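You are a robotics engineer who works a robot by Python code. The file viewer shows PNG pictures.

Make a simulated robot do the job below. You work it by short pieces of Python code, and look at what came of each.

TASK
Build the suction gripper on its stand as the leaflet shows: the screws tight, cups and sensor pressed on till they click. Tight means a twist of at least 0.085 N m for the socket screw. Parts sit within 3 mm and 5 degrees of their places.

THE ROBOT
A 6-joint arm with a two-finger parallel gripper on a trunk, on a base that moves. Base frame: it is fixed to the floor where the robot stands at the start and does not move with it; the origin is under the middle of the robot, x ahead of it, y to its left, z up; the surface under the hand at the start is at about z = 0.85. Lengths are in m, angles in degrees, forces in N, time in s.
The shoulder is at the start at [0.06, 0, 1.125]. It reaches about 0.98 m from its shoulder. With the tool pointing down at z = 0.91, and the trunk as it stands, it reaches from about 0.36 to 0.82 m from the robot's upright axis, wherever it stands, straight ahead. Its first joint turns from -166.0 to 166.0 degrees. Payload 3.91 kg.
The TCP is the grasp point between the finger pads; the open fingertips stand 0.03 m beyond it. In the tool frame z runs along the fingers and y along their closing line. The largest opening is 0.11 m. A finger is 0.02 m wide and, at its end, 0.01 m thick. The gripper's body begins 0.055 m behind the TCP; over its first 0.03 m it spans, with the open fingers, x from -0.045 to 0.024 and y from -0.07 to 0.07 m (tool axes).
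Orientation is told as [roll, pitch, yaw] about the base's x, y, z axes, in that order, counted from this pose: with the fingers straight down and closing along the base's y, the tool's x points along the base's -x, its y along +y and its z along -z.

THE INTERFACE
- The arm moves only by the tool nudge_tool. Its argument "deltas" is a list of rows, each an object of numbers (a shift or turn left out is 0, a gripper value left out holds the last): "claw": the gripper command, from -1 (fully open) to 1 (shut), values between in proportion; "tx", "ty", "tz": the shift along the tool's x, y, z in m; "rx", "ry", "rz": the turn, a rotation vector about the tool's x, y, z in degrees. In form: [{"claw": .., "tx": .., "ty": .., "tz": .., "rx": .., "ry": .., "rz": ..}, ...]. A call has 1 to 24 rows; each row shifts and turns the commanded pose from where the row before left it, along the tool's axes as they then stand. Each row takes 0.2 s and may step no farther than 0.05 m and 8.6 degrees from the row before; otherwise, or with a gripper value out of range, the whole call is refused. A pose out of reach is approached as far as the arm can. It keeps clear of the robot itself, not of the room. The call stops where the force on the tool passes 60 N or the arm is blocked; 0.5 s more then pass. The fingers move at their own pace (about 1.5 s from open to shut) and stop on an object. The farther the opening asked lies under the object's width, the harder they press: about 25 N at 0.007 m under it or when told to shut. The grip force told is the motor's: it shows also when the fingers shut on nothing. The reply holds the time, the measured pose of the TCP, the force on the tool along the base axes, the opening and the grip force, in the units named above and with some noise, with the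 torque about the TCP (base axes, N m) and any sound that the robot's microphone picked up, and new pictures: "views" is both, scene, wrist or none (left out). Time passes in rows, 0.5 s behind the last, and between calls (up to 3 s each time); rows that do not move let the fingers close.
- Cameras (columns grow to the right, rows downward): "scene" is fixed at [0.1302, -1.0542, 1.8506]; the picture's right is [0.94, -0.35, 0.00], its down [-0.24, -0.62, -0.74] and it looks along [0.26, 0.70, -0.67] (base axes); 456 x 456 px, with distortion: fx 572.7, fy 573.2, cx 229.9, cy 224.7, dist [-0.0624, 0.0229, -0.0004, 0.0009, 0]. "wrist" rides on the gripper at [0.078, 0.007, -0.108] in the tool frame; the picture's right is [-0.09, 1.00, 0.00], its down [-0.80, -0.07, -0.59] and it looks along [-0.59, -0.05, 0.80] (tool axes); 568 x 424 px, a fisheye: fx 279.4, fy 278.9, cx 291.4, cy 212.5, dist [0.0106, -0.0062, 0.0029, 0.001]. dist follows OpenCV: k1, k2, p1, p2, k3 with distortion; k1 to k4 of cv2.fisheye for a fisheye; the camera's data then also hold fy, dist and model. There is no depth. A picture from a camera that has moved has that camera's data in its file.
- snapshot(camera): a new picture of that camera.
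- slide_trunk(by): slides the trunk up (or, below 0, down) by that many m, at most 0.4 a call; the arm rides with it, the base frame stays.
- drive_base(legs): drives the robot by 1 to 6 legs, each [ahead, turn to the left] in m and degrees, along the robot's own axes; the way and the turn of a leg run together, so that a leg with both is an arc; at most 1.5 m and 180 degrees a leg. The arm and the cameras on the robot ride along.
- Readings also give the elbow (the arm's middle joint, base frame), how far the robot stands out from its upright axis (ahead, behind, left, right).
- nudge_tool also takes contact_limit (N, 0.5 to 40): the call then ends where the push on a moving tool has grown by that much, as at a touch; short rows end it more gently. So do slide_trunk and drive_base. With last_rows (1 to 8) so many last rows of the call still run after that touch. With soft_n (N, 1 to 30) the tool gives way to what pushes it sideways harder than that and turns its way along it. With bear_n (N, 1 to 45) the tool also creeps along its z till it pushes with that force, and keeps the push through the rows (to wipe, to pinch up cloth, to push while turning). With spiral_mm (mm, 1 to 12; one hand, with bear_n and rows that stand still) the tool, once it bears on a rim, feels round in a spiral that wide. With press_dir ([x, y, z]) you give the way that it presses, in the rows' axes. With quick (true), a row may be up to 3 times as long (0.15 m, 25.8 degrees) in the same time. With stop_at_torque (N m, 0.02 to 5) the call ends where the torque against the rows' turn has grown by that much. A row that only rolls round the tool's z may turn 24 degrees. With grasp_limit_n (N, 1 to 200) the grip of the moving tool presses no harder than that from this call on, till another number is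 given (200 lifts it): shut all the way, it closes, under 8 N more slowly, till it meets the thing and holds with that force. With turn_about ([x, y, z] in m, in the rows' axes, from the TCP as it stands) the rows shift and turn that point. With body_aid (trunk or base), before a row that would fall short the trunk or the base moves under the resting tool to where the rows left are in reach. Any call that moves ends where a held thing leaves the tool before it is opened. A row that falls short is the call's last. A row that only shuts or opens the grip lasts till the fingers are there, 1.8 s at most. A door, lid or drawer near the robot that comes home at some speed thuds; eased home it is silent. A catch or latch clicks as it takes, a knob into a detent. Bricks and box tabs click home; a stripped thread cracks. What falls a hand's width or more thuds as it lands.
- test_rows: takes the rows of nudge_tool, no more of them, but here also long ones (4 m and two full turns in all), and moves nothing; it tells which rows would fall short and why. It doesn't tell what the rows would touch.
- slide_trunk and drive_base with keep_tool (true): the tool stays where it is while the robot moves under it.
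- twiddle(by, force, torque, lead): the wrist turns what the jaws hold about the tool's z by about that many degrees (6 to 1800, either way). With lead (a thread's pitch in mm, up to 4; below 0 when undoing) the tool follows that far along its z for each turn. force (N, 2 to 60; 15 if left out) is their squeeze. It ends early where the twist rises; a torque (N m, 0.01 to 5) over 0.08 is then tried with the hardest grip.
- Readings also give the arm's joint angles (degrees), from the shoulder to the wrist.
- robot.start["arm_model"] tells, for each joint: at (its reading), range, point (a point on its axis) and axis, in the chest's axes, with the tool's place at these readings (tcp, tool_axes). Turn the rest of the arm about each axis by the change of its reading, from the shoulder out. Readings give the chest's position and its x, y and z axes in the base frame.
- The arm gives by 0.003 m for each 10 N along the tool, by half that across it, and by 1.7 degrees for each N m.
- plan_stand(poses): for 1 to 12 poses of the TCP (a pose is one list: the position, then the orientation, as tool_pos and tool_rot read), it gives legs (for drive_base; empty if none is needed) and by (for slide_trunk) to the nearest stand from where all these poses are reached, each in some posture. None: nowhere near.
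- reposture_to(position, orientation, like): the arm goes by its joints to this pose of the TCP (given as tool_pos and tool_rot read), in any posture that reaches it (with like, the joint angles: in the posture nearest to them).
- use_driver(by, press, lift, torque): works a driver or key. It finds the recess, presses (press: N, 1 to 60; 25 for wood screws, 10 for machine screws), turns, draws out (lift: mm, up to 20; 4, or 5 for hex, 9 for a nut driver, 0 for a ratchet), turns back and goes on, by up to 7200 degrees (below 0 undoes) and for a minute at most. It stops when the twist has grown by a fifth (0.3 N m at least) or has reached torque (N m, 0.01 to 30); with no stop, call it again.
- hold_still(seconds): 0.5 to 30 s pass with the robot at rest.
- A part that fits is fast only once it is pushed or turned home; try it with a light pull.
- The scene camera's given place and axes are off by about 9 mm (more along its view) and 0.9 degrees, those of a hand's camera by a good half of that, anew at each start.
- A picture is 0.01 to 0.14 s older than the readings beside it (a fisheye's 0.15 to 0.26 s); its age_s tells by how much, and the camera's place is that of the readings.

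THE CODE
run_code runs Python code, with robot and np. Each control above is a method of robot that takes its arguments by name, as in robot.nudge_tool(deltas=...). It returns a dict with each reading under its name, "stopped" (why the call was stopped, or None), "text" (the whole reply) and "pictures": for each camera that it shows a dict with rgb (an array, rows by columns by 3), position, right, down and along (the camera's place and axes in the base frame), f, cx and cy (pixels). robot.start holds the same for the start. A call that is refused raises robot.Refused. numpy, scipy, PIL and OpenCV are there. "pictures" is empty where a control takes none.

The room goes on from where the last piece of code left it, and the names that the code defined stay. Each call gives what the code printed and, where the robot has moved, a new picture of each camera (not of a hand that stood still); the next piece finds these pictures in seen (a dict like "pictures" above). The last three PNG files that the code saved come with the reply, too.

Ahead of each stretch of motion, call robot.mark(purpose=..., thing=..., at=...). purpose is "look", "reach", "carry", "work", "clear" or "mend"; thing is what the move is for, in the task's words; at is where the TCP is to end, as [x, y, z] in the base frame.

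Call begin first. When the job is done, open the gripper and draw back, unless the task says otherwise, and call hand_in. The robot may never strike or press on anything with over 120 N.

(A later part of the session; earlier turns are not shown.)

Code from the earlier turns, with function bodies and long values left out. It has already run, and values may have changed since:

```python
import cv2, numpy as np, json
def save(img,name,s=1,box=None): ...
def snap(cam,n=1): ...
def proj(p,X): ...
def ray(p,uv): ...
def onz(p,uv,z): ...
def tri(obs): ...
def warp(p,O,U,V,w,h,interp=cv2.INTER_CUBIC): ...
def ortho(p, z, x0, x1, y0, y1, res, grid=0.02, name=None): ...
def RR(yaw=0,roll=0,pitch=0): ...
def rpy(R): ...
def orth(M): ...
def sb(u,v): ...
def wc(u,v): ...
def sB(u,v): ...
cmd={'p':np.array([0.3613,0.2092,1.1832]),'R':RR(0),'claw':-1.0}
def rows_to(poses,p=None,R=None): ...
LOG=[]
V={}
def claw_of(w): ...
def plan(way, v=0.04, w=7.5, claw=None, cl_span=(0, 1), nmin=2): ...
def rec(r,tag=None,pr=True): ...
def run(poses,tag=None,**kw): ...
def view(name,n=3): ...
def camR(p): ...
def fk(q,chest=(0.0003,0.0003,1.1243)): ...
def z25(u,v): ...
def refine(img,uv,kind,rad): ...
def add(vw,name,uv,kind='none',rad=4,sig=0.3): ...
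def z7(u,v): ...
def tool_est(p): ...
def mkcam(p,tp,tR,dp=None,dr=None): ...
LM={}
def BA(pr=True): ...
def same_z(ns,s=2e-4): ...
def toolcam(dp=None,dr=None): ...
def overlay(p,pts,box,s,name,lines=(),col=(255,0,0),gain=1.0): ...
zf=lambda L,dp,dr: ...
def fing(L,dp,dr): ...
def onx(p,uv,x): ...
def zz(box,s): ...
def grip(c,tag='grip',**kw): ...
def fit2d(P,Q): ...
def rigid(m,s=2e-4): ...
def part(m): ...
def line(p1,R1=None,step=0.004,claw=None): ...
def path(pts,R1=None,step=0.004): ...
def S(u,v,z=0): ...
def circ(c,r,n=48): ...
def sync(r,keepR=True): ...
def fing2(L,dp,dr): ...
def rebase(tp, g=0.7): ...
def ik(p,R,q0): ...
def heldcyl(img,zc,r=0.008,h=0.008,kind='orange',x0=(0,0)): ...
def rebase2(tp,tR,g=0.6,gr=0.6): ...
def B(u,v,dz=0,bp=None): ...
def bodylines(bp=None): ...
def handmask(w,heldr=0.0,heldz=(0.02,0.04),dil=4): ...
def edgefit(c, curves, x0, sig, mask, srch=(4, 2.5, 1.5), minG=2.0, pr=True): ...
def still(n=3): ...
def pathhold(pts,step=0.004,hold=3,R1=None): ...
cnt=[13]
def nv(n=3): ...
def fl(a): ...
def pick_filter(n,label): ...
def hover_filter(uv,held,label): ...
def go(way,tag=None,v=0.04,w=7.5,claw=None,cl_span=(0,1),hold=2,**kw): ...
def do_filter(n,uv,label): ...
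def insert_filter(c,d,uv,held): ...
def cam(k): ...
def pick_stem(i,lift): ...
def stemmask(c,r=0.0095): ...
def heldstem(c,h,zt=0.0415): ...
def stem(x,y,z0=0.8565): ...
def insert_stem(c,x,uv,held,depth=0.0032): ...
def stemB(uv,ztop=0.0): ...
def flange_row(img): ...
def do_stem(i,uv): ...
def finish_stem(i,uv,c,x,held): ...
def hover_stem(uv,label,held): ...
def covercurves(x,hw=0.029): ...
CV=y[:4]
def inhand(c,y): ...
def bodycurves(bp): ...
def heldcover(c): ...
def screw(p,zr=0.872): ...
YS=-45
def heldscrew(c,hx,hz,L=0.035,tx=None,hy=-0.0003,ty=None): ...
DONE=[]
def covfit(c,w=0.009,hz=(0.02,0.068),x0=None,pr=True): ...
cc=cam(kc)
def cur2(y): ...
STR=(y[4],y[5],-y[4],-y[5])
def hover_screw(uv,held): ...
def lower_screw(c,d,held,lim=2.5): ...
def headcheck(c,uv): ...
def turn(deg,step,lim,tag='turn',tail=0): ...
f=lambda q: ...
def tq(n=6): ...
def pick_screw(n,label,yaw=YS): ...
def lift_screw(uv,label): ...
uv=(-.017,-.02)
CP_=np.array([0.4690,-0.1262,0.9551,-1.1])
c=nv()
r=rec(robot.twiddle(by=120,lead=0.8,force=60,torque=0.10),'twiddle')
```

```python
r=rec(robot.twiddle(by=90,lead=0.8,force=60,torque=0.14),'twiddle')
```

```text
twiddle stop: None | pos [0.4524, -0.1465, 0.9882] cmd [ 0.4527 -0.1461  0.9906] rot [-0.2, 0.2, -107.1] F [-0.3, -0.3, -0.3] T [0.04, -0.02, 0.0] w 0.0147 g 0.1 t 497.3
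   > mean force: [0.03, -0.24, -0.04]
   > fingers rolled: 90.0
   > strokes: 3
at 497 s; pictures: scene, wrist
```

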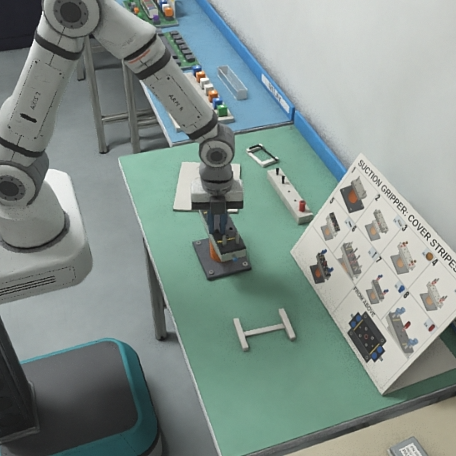

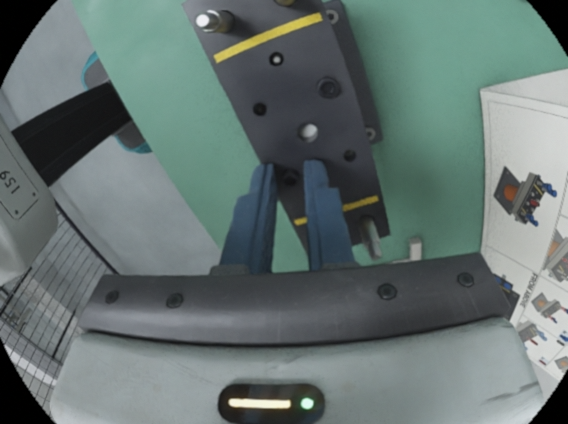

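```python
DONE.append((-.017,-.02))
c=pick_screw('s1','screw 3');uv=(.017,-.02)
if c is not None and 0.0078<LOG[-1]['r']['gripper_width']<0.0096: c=lift_screw(uv,'screw 3')
```

```text
screw hover stop: None | pos [0.7161, 0.0604, 0.9318] cmd [0.7173 0.0598 0.936 ] rot [-0.4, 0.1, -44.9] F [0.1, 0.4, -0.4] T [-0.01, 0.0, -0.01] w 0.0198 g 0.0 t 500.6
   > mean force: [-0.61, 0.12, -0.97]
   > joints allow a turn about the tool's z of: [120.0, -220.0]
[0.716  0.0605 0.9342] [ -0.3978   0.1436 -44.8767]
down stop: None | pos [0.7174, 0.0602, 0.9178] cmd [0.7173 0.0598 0.9207] rot [0.1, 0.0, -44.8] F [-0.2, 0.8, -0.3] T [0.01, 0.02, 0.0] w 0.0198 g 0.0 t 501.8
   > joints allow a turn about the tool's z of: [120.0, -220.0]
err [ 0.0002  0.0012 -0.0013]
grip stop: None | pos [0.717, 0.0602, 0.9201] cmd [0.7173 0.0598 0.9207] rot [0.1, 0.0, -44.8] F [0.0, -0.2, 1.5] T [-0.01, 0.02, 0.0] w 0.0088 g 24.7 t 502.4
   > mean force: [0.08, -0.02, -0.22]
   > joints allow a turn about the tool's z of: [120.0, -220.0]
[0.7171 0.0609 0.9206] [  0.0229  -0.0115 -44.8193]
lift stop: None | pos [0.6095, -0.0647, 1.0322] cmd [ 0.61  -0.064  1.035] rot [0.1, 0.0, -44.8] F [0.0, -0.1, -0.5] T [-0.02, 0.0, 0.0] w 0.0087 g 24.8 t 505.0
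   > joints allow a turn about the tool's z of: [130.0, -210.0]
at 505 s; pictures: scene, wrist, b.png, a.png
```

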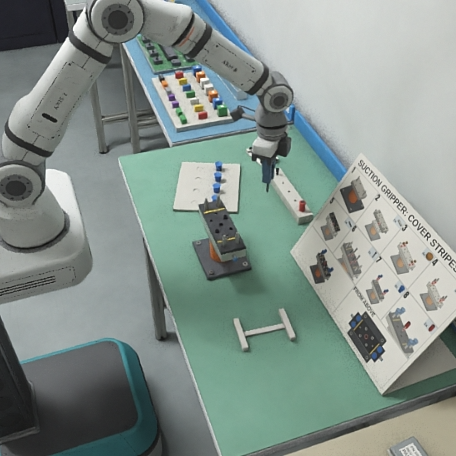

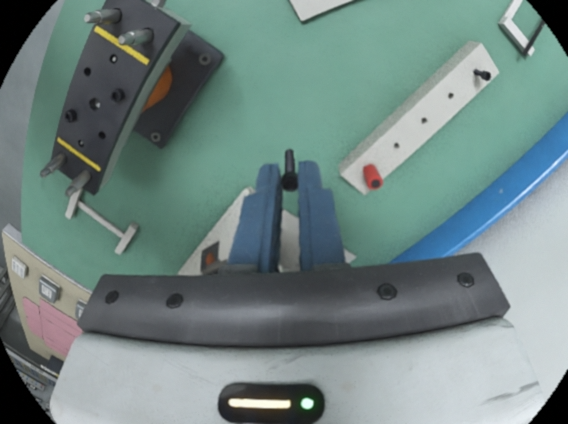

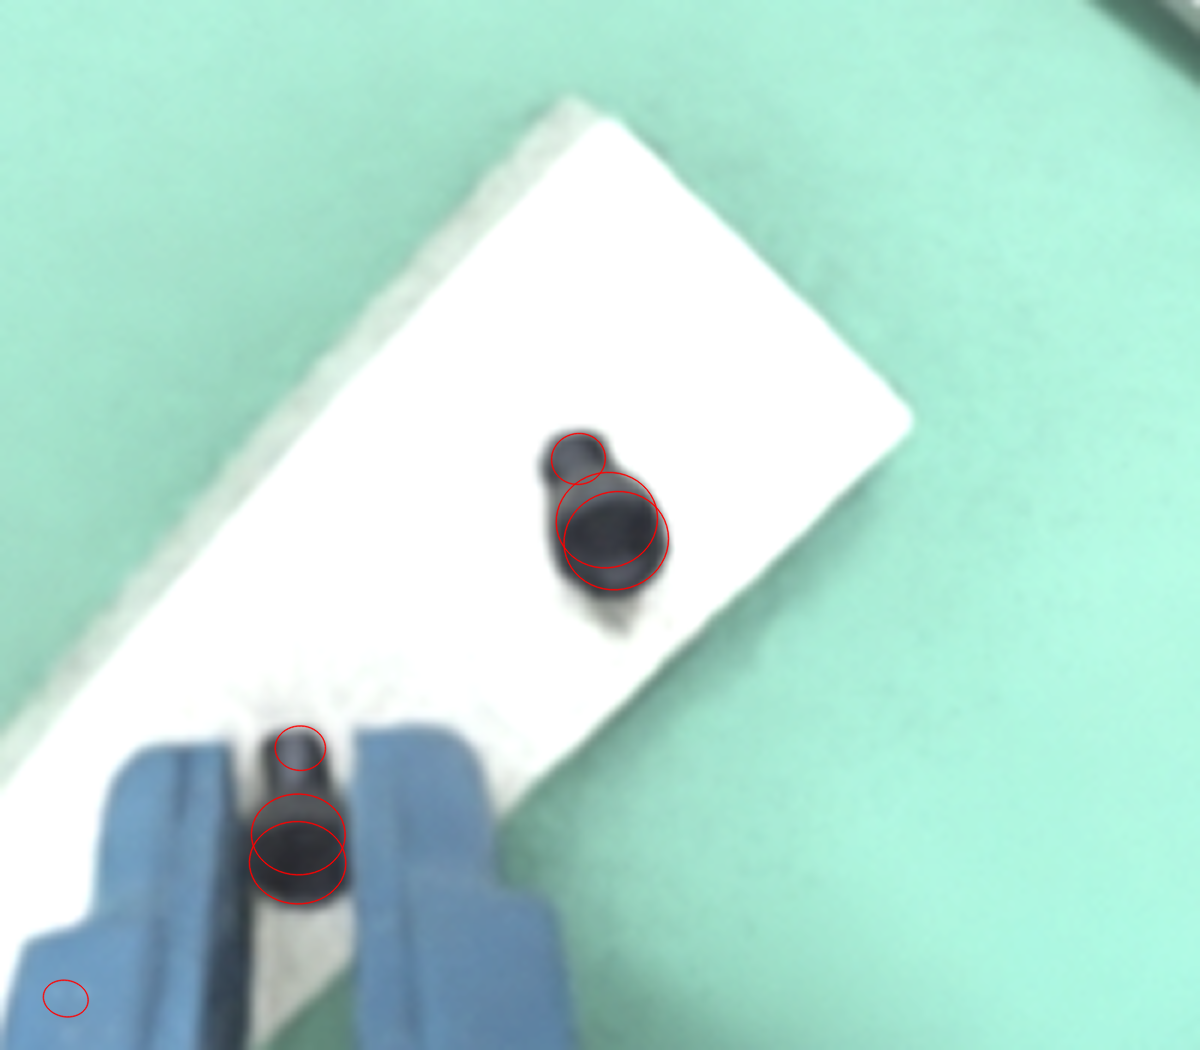

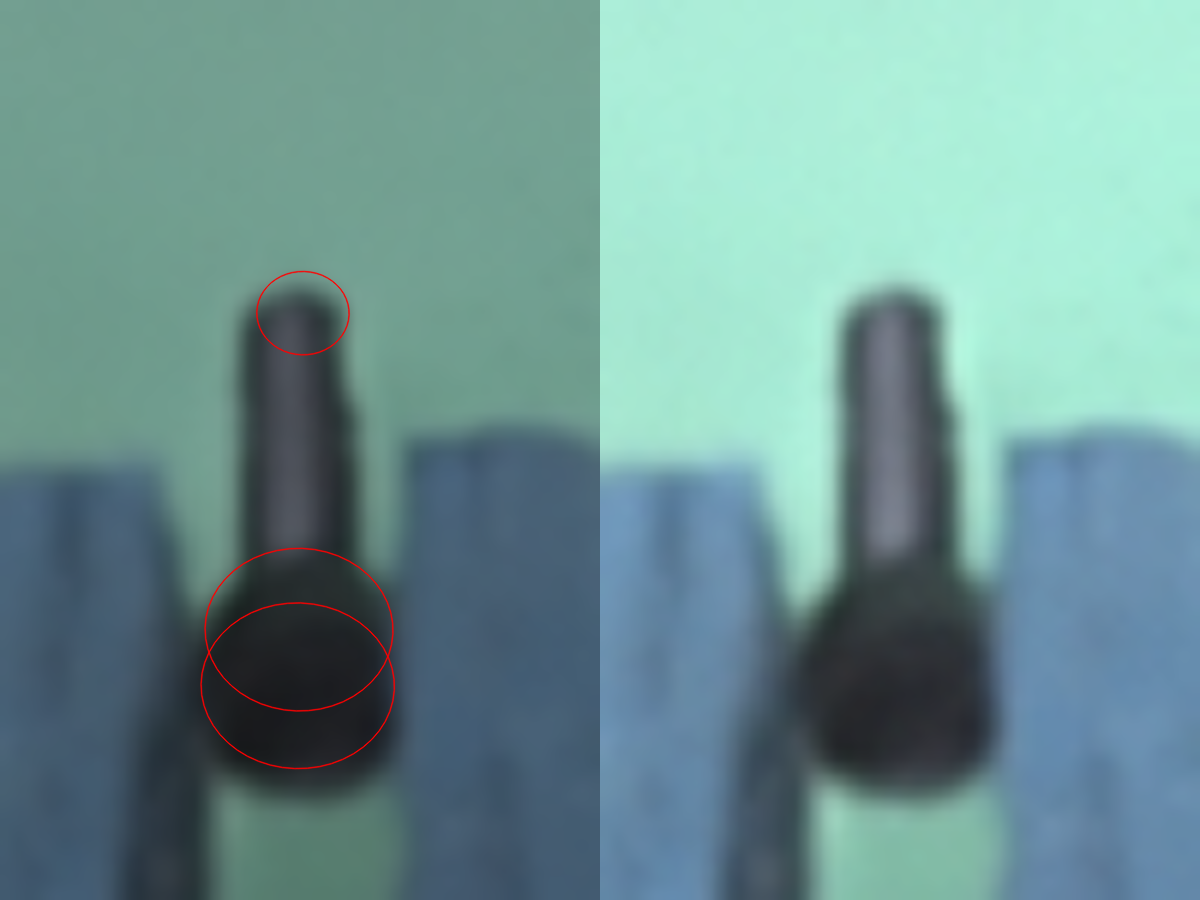

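```python
held=np.array([-0.0010,-0.0012,0.0658])
c,x,d=hover_screw(uv,held)
```

```text
hover stop: None | pos [0.4861, -0.1447, 1.0225] cmd [ 0.4858 -0.145   1.0244] rot [0.0, 0.0, -44.8] F [-0.2, 0.8, -1.0] T [0.02, 0.0, 0.0] w 0.0087 g 24.7 t 507.2
   > mean force: [0.02, 0.37, -0.11]
   > joints allow a turn about the tool's z of: [140.0, -200.0]
[ 0.486  -0.1444  1.023 ] [ -0.0292  -0.0127 -44.8248]
edgefit n 95 rms px 0.5201033081504798 x [ 0.469  -0.1261  0.9559 -0.9296] d [-0.      0.0001  0.0008  0.1704]
d [-0.0002 -0.0004 -0.0013]
at 507 s; pictures: scene, wrist, a.png
```

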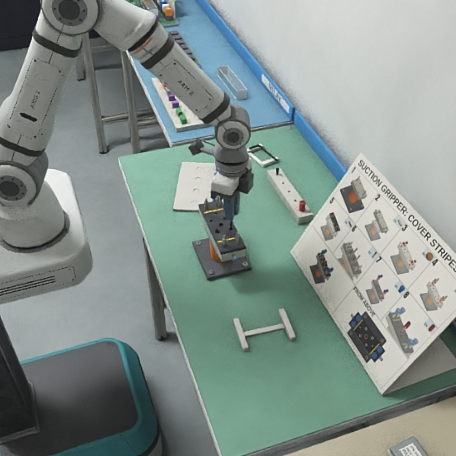

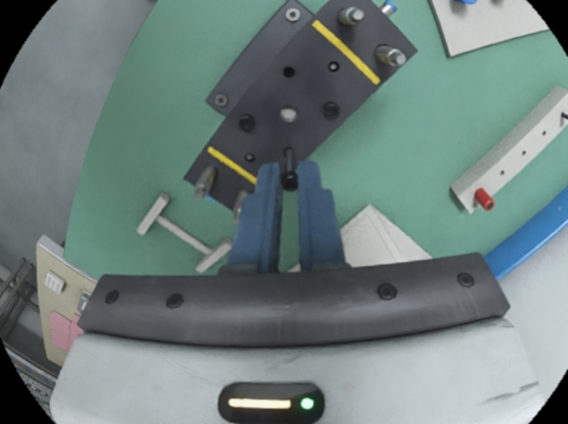

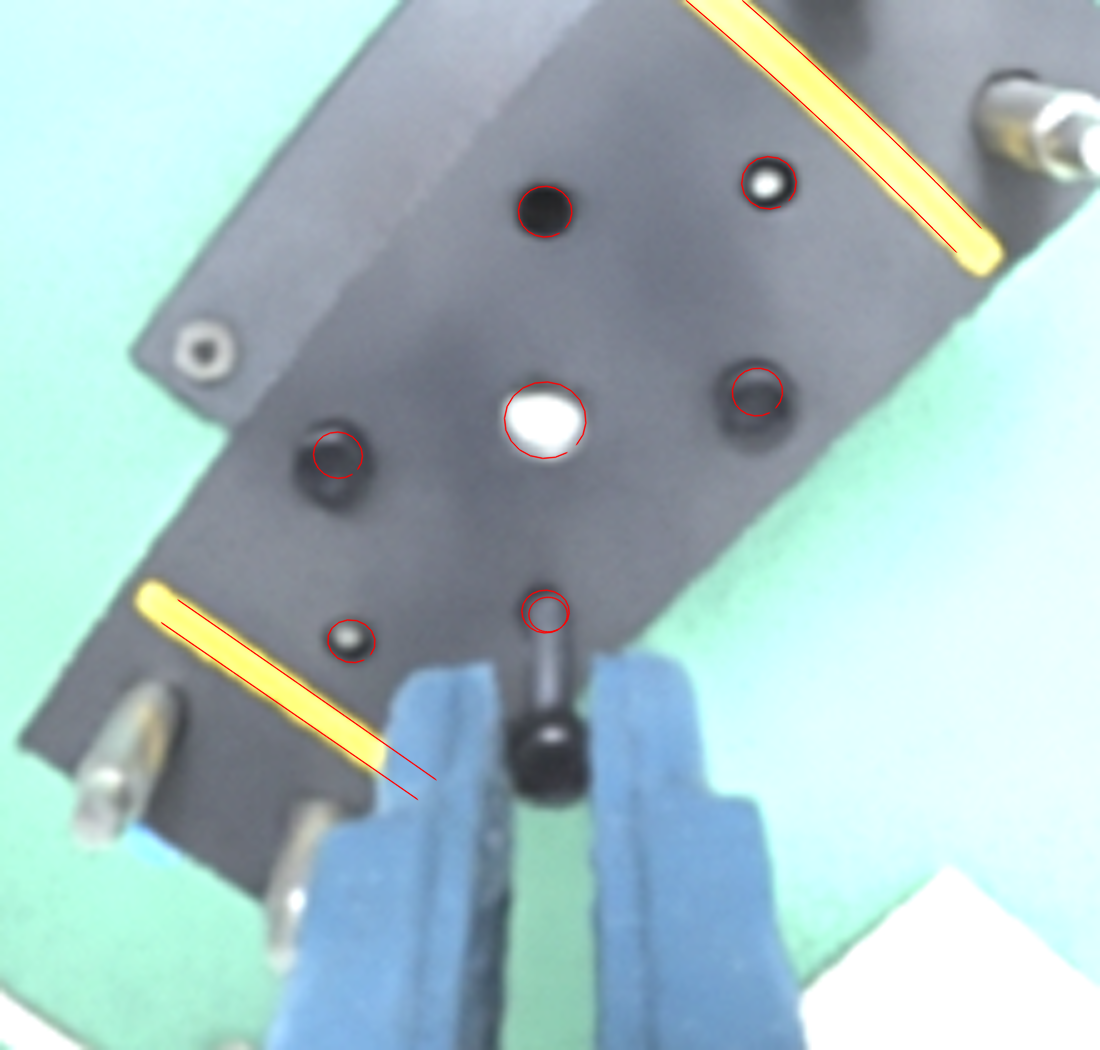

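```python
d[1]-=0.0001
c,x=lower_screw(c,d,held);print(B(*uv,0,x)-(c['tp']+c['tR']@held), c['tR'].T@(B(*uv,0,x)-c['tp']))
```

```text
lower stop: stopped in row 16: the force on the tool changed by as much as was asked; the commanded pose now lies on the row's line, as far along as the tool got | pos [0.4838, -0.1467, 0.9899] cmd [ 0.4856 -0.1452  0.9886] rot [0.0, -0.1, -45.0] F [-0.5, -0.4, 0.5] T [-0.03, -0.01, -0.03] w 0.0087 g 25.1 t 511.1
   > joints allow a turn about the tool's z of: [140.0, -200.0]
   > stopped in row 16: the force on the tool changed by as much as was asked; the commanded pose now lies on the row's line, as far along as the tool got
[ 0.4847 -0.1466  0.9903] tip depth 0.030346689045569142
edgefit n 80 rms px 0.5157513987285893 x [ 0.4691 -0.1265  0.9557 -0.6754] d [ 0.0001 -0.0003  0.0006  0.4246]
[0.0013 0.0015 0.0312] [-0.0009  0.0008  0.0346]
at 511 s; pictures: scene, wrist, a.png
```

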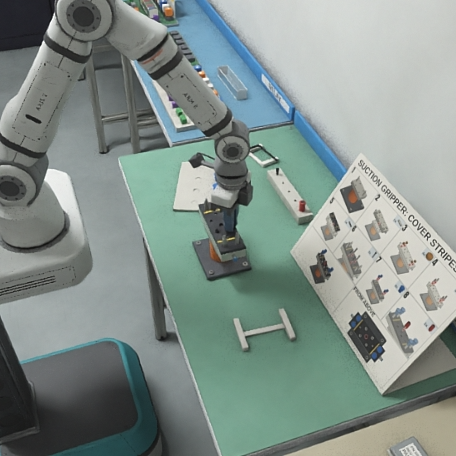

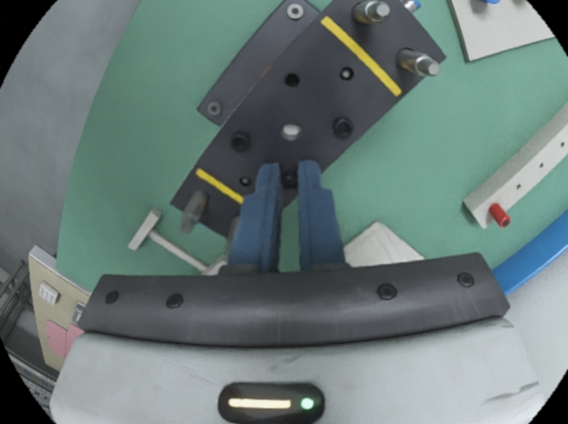

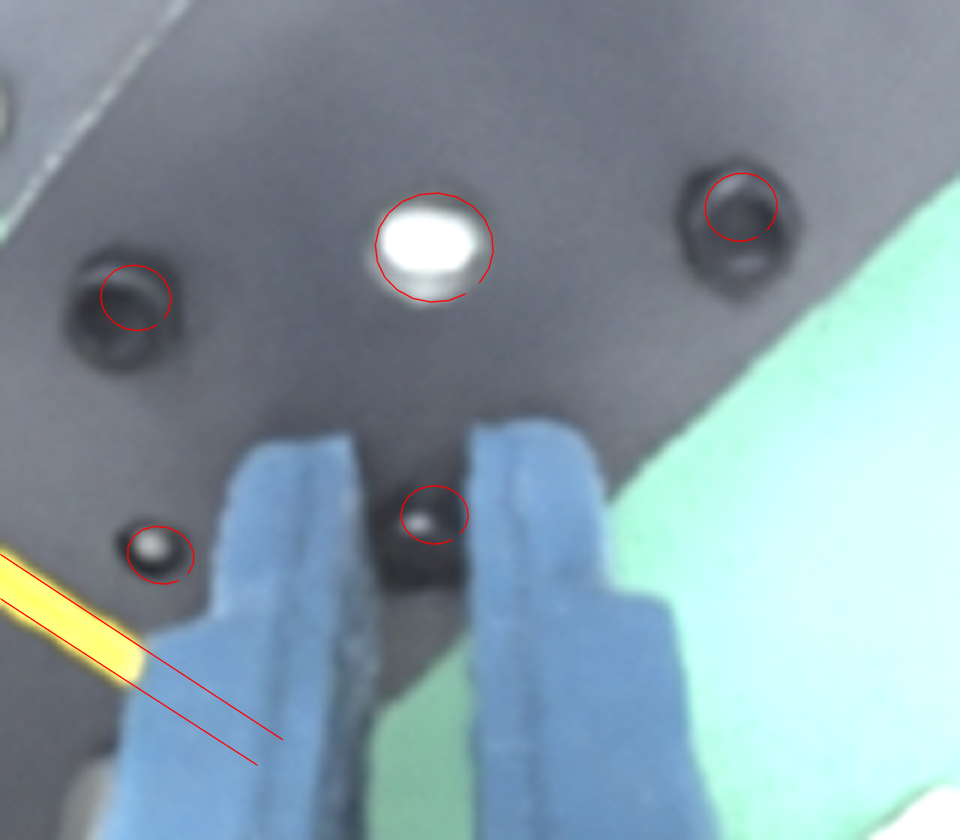

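```python
def run_in(label,uv):
    robot.mark(purpose='work',thing=label+': turn it in',at=fl(cmd['p']+[0,0,-0.004]))
    r=rec(robot.twiddle(by=1800,lead=0.65,force=25,torque=0.07),'twiddle')
    if not r['stopped']:
        r=rec(robot.twiddle(by=720,lead=0.6,force=25,torque=0.07),'twiddle')
    c=nv();print(c['tp'],rpy(c['tR']));x=headcheck(c,uv);return r,c
r,c=run_in('screw 3',uv)
```

```text
twiddle stop: None | pos [0.4851, -0.1471, 0.9867] cmd [ 0.4856 -0.1452  0.9904] rot [0.0, -0.4, -165.6] F [0.0, 0.2, -0.4] T [-0.01, 0.04, 0.01] w 0.0164 g 0.0 t 575.2
   > mean force: [-0.17, 0.26, -0.76]
   > fingers rolled: 1200.0
   > strokes: 8
twiddle stop: the twist at the wrist rose to the torque asked for | pos [0.4852, -0.147, 0.9851] cmd [ 0.4856 -0.1452  0.9904] rot [-0.2, 0.3, -13.0] F [0.7, 1.1, -0.5] T [0.01, 0.01, 0.01] w 0.0152 g 0.1 t 605.2
   > mean force: [-0.25, -0.25, -0.05]
   > fingers rolled: 260.0
   > strokes: 4
   > stopped: the twist at the wrist rose to the torque asked for
[ 0.4855 -0.1468  0.9859] [ -0.1384   0.2479 -12.9715]
edgefit n 99 rms px 0.5270582990069602 x [ 0.4683 -0.1261  0.9552 -1.0906] d [-0.0007  0.0001  0.0001  0.0094]
hole in tool [0.0006 0.0003 0.0307]
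at 605 s; pictures: scene, wrist, a.png
```

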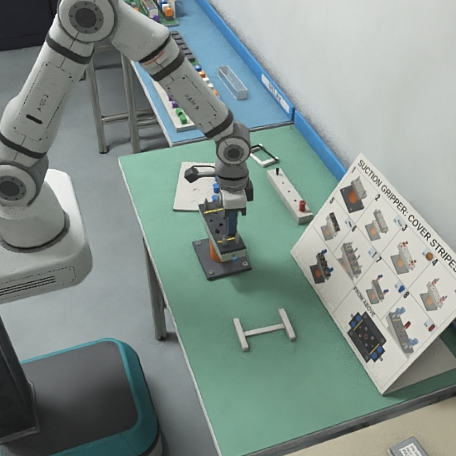

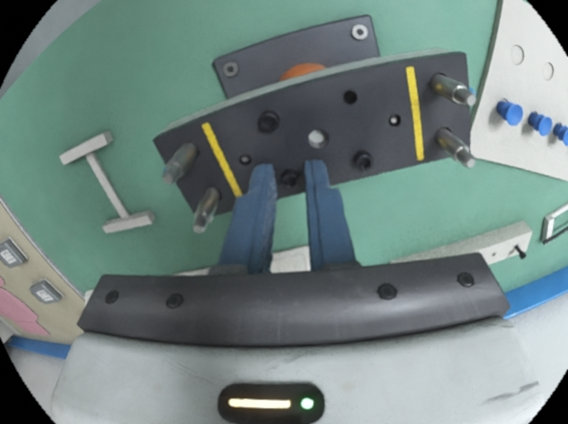

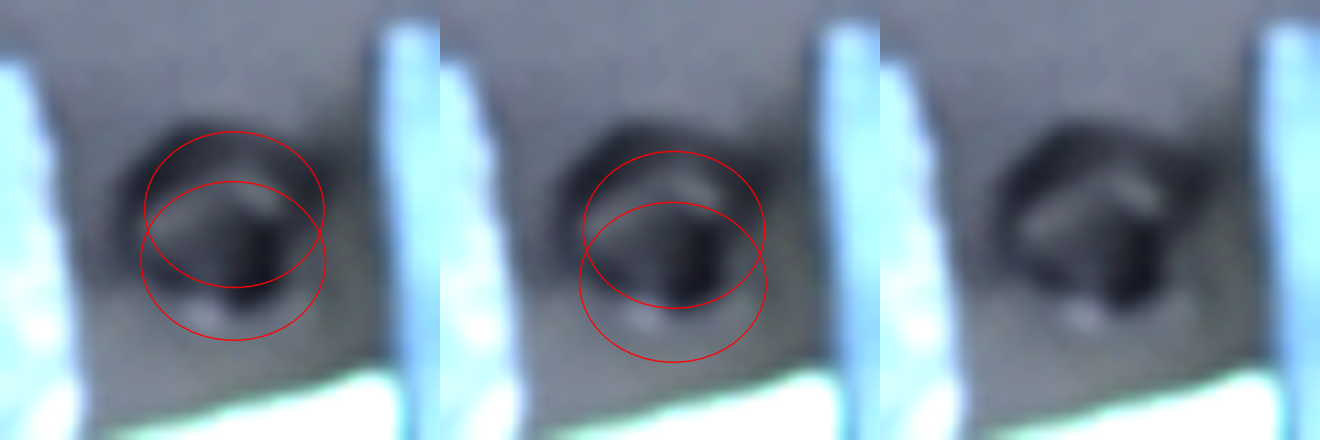

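```python
DONE.append((.017,-.02))
c=pick_screw('s0','screw 4',yaw=-5);uv=(-.017,.02)
kk=cnt[0];print(kk)
if c is not None and 0.0078<LOG[-1]['r']['gripper_width']<0.0096: c=lift_screw(uv,'screw 4')
save(V['v%d'%kk]['rgb'],'c.png',7,(380,100,568,270))
```

```text
screw hover stop: None | pos [0.7169, 0.0997, 0.9372] cmd [0.7175 0.0997 0.936 ] rot [-0.1, -0.3, -5.1] F [0.0, -0.6, 0.7] T [0.02, 0.04, 0.01] w 0.0205 g 0.0 t 608.8
   > mean force: [0.25, -0.54, -0.09]
   > joints allow a turn about the tool's z of: [150.0, -180.0]
[0.7167 0.0998 0.9378] [-0.1357 -0.2414 -5.0643]
down stop: None | pos [0.7189, 0.1003, 0.9198] cmd [0.7175 0.0997 0.9207] rot [0.0, 0.3, -5.0] F [0.4, -0.4, -0.2] T [-0.02, -0.03, -0.01] w 0.0205 g 0.1 t 609.9
   > joints allow a turn about the tool's z of: [160.0, -180.0]
err [ 0.0009  0.0004 -0.0007]
grip stop: None | pos [0.7193, 0.1003, 0.9203] cmd [0.7175 0.0997 0.9207] rot [0.0, 0.3, -5.0] F [0.3, -0.4, 1.0] T [0.0, 0.02, 0.02] w 0.0086 g 25.0 t 610.7
   > mean force: [0.0, 0.13, 0.41]
   > joints allow a turn about the tool's z of: [160.0, -180.0]
[0.7189 0.1003 0.9209] [ 0.0208  0.2594 -5.0821]
84
lift stop: None | pos [0.6109, -0.0258, 1.0308] cmd [ 0.61   -0.0236  1.035 ] rot [0.0, 0.0, -45.0] F [0.5, 0.3, 0.1] T [0.02, 0.01, 0.01] w 0.0085 g 25.2 t 613.7
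   > joints allow a turn about the tool's z of: [130.0, -210.0]
at 614 s; pictures: scene, wrist, b.png, a.png, c.png
```

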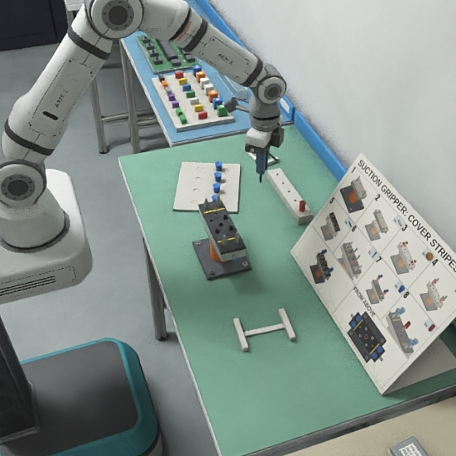

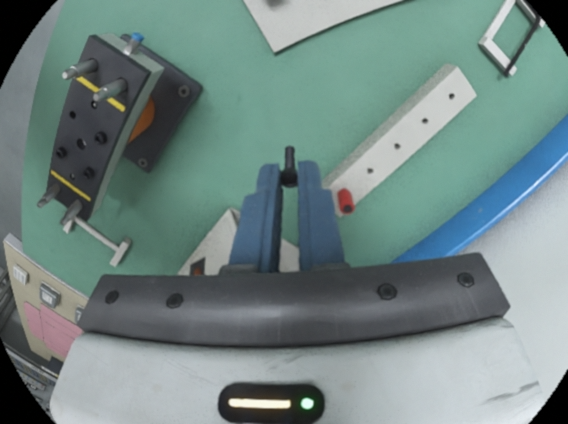

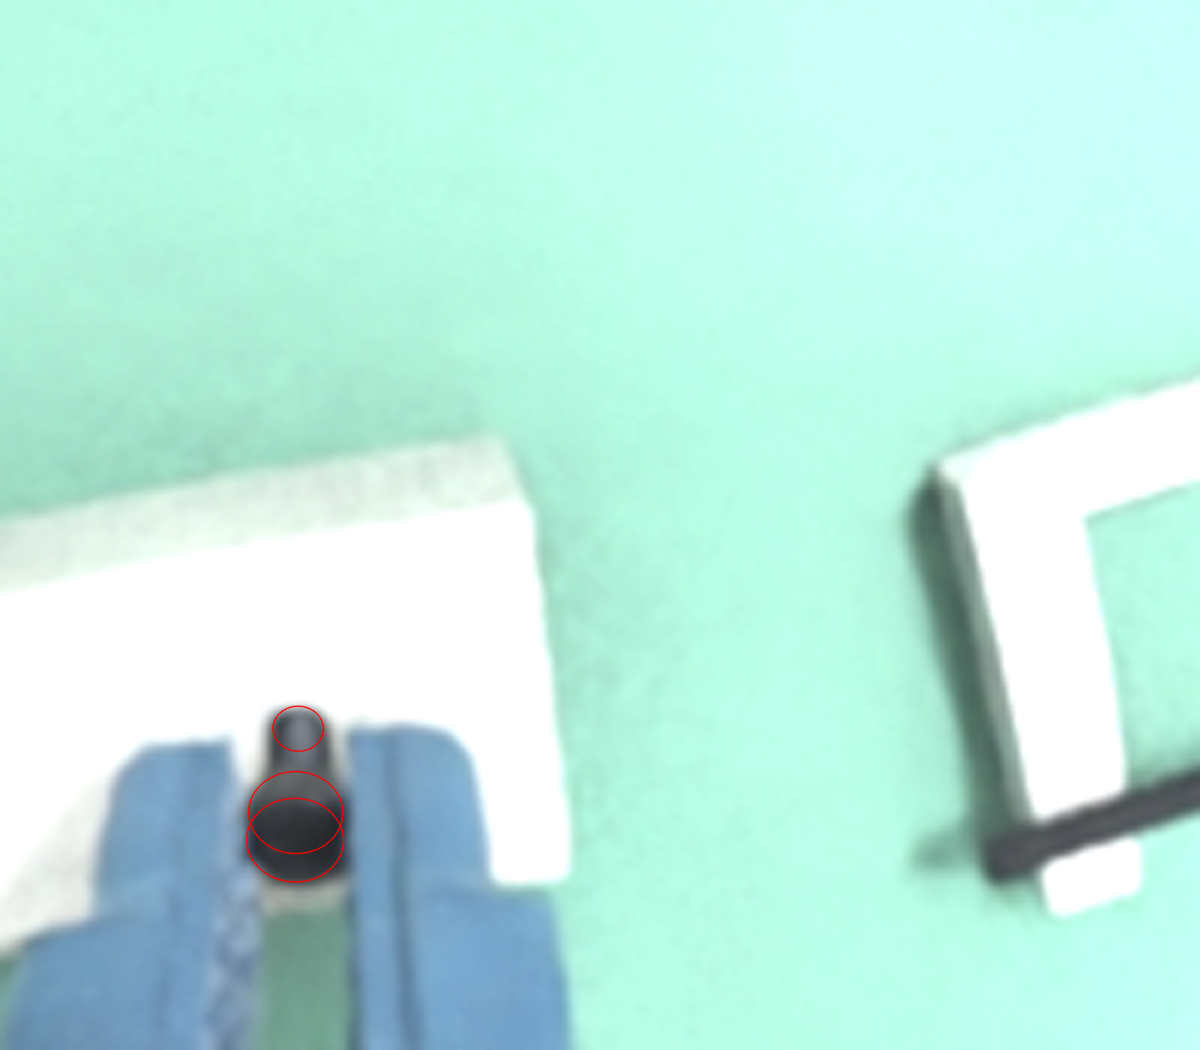

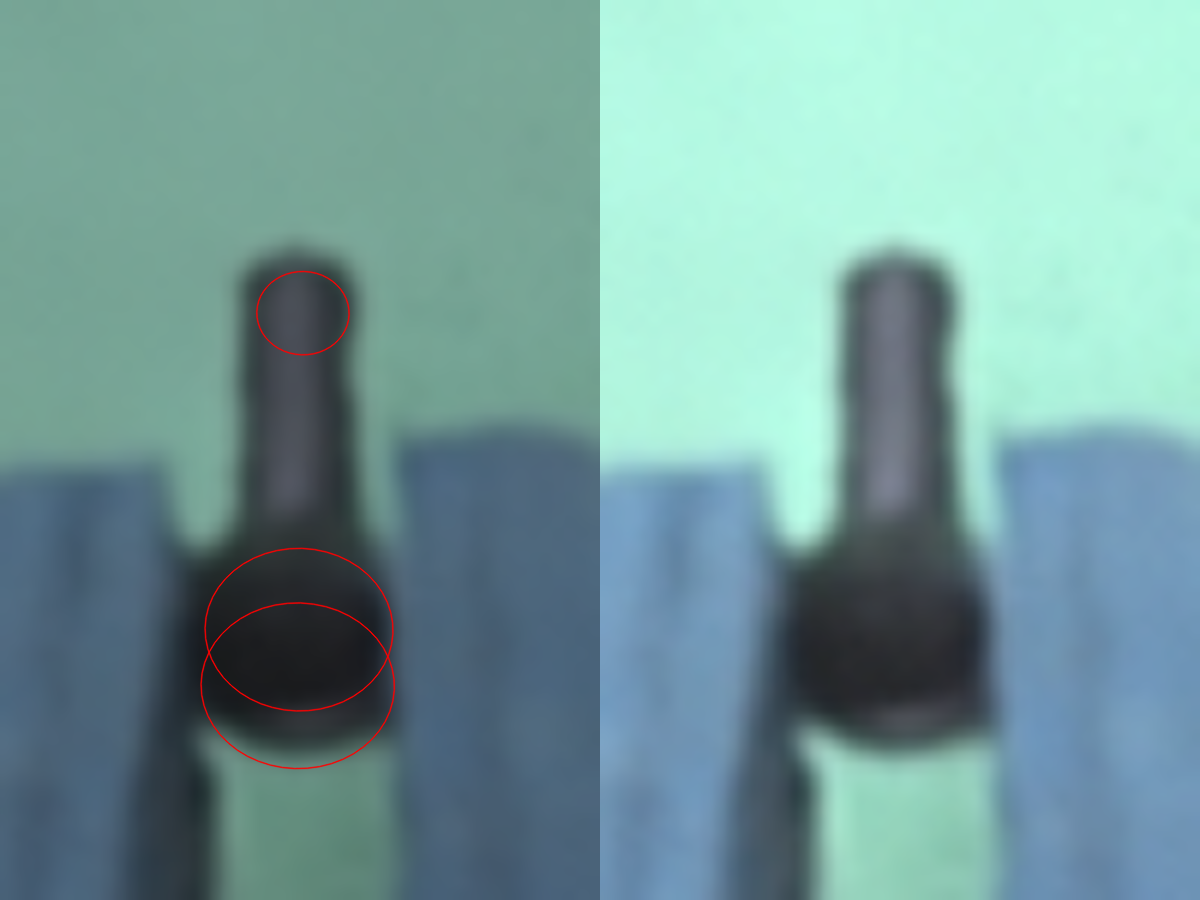

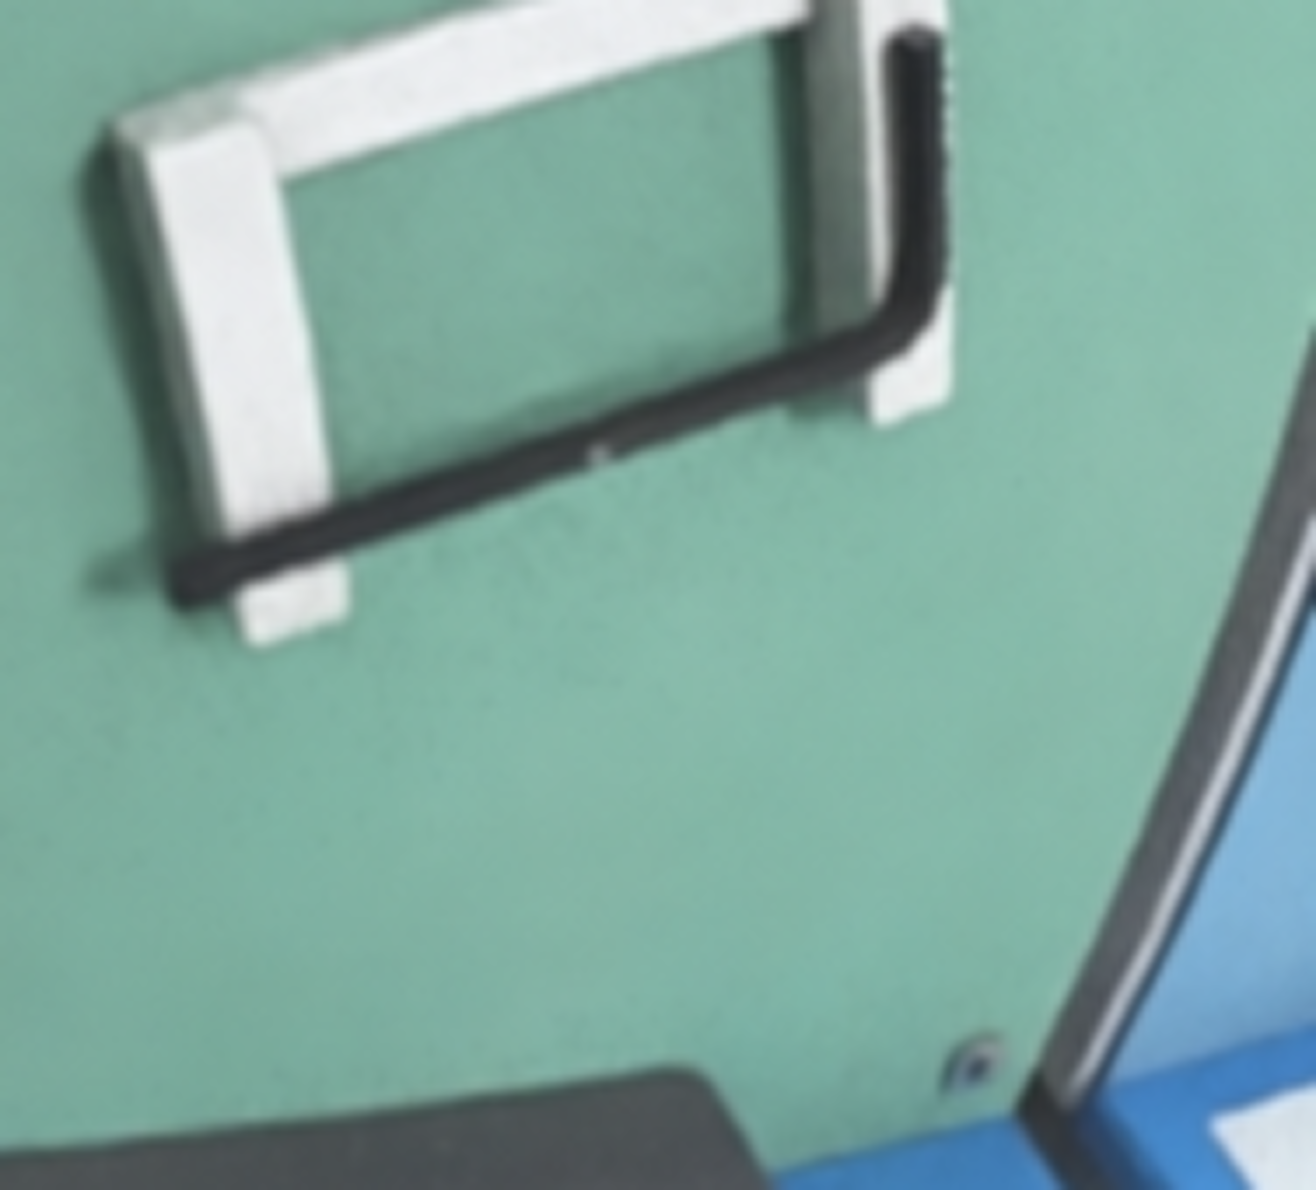

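```python
held=np.array([0.0011,-0.0009,0.0666])
cmd['p']=cmd['p']+np.array([0.0003,-0.0006,-0.0015])
tgt=B(*uv,0,CP_)-RR(YS)@held
ps=plan([(tgt+[0.012,0.002,0.013],RR(YS)),(tgt+[0,0,0.0035],RR(YS))],v=0.03)
print([ (round(float(min(np.linalg.norm(q[0][:2]-B(u,.067)[:2]) for u in(-.015,.015))),3),round(float(q[0][2]),3)) for q in ps])
if min(min(np.linalg.norm(q[0][:2]-B(u,.067)[:2]) for u in(-.015,.015)) for q in ps)>0.02: c,x,d=hover_screw(uv,held)
```

```text
[(0.122, 1.034), (0.101, 1.034), (0.076, 1.034), (0.055, 1.035), (0.041, 1.035), (0.036, 1.035), (0.043, 1.035), (0.046, 1.03), (0.046, 1.025)]
hover stop: None | pos [0.4561, -0.1049, 1.0241] cmd [ 0.4538 -0.106   1.0252] rot [0.0, 0.0, -45.0] F [-0.4, -0.7, 0.1] T [-0.01, -0.01, 0.01] w 0.0085 g 25.0 t 616.2
   > mean force: [-0.01, -0.03, -0.17]
   > joints allow a turn about the tool's z of: [140.0, -200.0]
[ 0.4556 -0.105   1.0256] [  0.0631   0.0211 -45.003 ]
edgefit n 36 rms px 0.4543477002554379 x [ 0.4705 -0.1261  0.9548 -1.2292] d [ 0.0015  0.0001 -0.0003 -0.1292]
d [-0.0003 -0.0009 -0.0042]
at 616 s; pictures: scene, wrist, a.png
```

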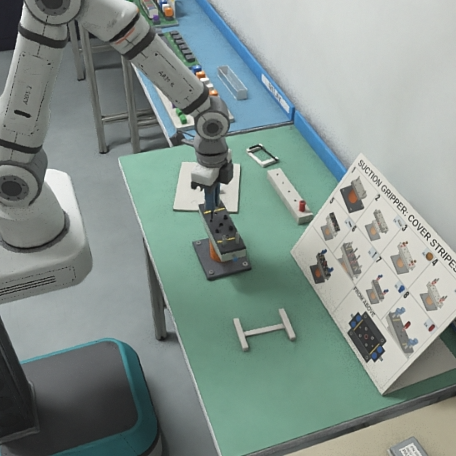

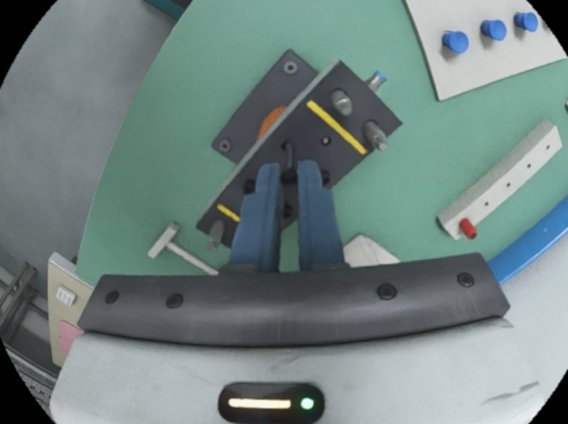

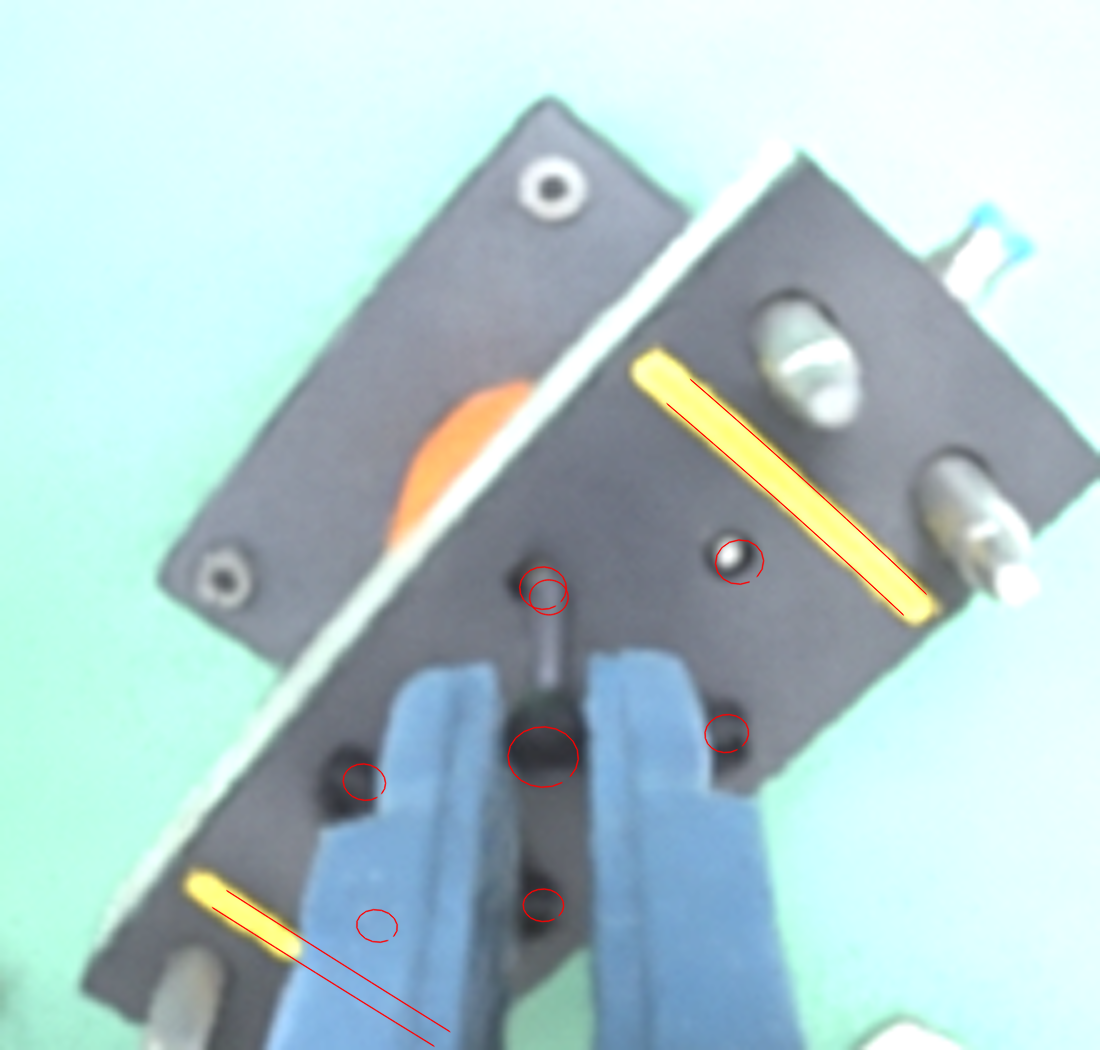

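```python
def cur3(y):
    l=covercurves(y[:4],0.029)
    for v in (y[4],-y[4]):
        q=np.linspace((-.025,v),(.025,v),20);l.append(B(q[:,0],q[:,1],0,y[:4]))
    return l
y=edgefit(cc,cur3,np.r_[CV,0.085],[.001,.001,.001,.5,.002],handmask(0.08),minG=1.0);CHL=y[4]
def covfit(c,w=0.009,hz=(0.02,0.068),x0=None,pr=True,hr=0.005,sr=0.007):
    m=handmask(w,hr,hz,3)|stemmask(c,sr)
    mm=np.zeros((424,568),np.uint8)
    for uv in DONE:
        P=np.vstack([circ(B(*uv,0,CP_),0.005),circ(B(*uv,0.006,CP_),0.005)]);cv2.fillConvexPoly(mm,cv2.convexHull(np.round(proj(c,P)).astype(np.int32)),1)
    m=m|(cv2.dilate(mm,np.ones((5,5),np.uint8))>0)
    def cur(x):
        l=[circ(B(u,v,0,x),0.0031,20)[:-1] for u in(-.017,.017) for v in(-.02,.02) if (u,v) not in DONE]+[circ(B(0,v,0,x),0.0032,16)[:-1] for v in(-.04,.04)]+[circ(B(0,0,0,x),0.005,20)[:-1]]
        for v in STR:
            q=np.linspace((-.022,v),(.022,v),12);l.append(B(q[:,0],q[:,1],0.0002,x))
        u=0.029 if c['position'][0]<CP_[0] else -0.029
        q=np.linspace((u,-.08),(u,.08),40);l.append(B(q[:,0],q[:,1],0,x))
        for v in (CHL,-CHL):
            if (c['position'][1]-CP_[1]-v)*np.sign(v)<0:
                q=np.linspace((-.025,v),(.025,v),14);l.append(B(q[:,0],q[:,1],0,x))
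        return l
    return edgefit(c,cur,CP_ if x0 is None else x0,[.002,.002,.0007,0.4],m,minG=1.0,pr=pr),cur
x,cur=covfit(c);d=B(*uv,0,x)-(c['tp']+c['tR']@held);print('d',d)
overlay(c,[LM['b0'],LM['b1']],(190,40,410,250),5,'a.png',cur(x)+[c['tp']+circ(held,0.0025)@c['tR'].T],gain=2.0);
```

```text
edgefit n 310 rms px 0.4214980383433859 x [  0.4788  -0.3677   0.8702 -95.4564   0.0847] d [-0.      0.     -0.     -0.0037 -0.0003]
edgefit n 57 rms px 0.26355387517414036 x [ 0.4688 -0.126   0.9547 -1.3073] d [-0.0002  0.0002 -0.0004 -0.2073]
d [-0.002  -0.0008 -0.0043]
at 616 s; pictures: a.png
```

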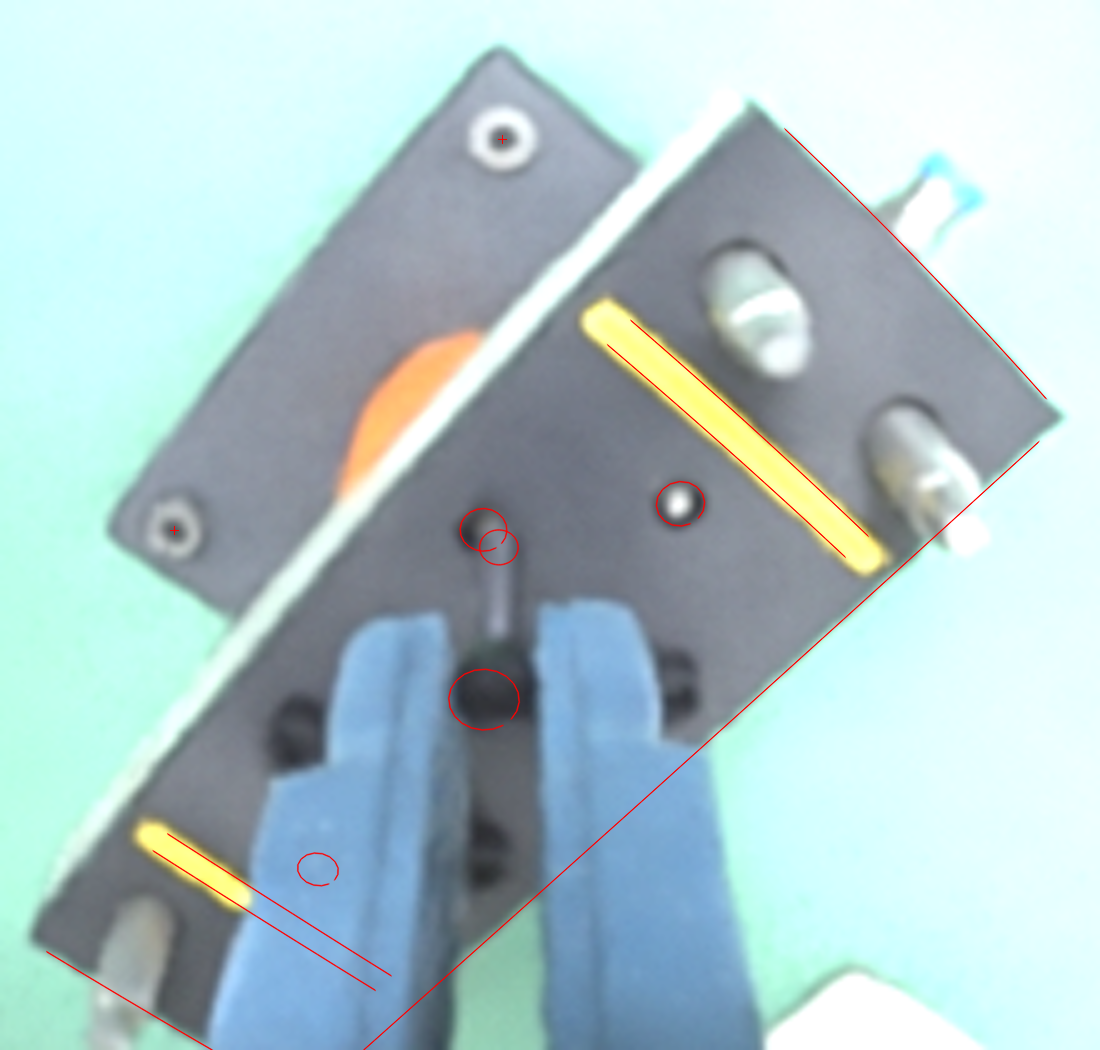

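```python
rebase(c['tp'],0.5);d[1]-=0.0001
c,x=lower_screw(c,d,held);print(B(*uv,0,x)-(c['tp']+c['tR']@held), c['tR'].T@(B(*uv,0,x)-c['tp']))
```

```text
lower stop: stopped in row 18: the force on the tool changed by as much as was asked; the commanded pose now lies on the row's line, as far along as the tool got | pos [0.4532, -0.1057, 0.9902] cmd [ 0.453  -0.1063  0.9894] rot [0.0, 0.0, -44.9] F [0.3, 0.3, 0.2] T [-0.02, -0.03, 0.0] w 0.0085 g 25.1 t 620.6
   > joints allow a turn about the tool's z of: [140.0, -200.0]
   > stopped in row 18: the force on the tool changed by as much as was asked; the commanded pose now lies on the row's line, as far along as the tool got
[ 0.4528 -0.1062  0.9904] tip depth 0.031001724297513022
edgefit n 68 rms px 0.23634687922327974 x [ 0.4683 -0.1257  0.9554 -1.1888] d [-0.0007  0.0005  0.0003 -0.0888]
[0.0003 0.0007 0.0316] [ 0.0014 -0.0002  0.035 ]
at 621 s; pictures: scene, wrist, a.png
```

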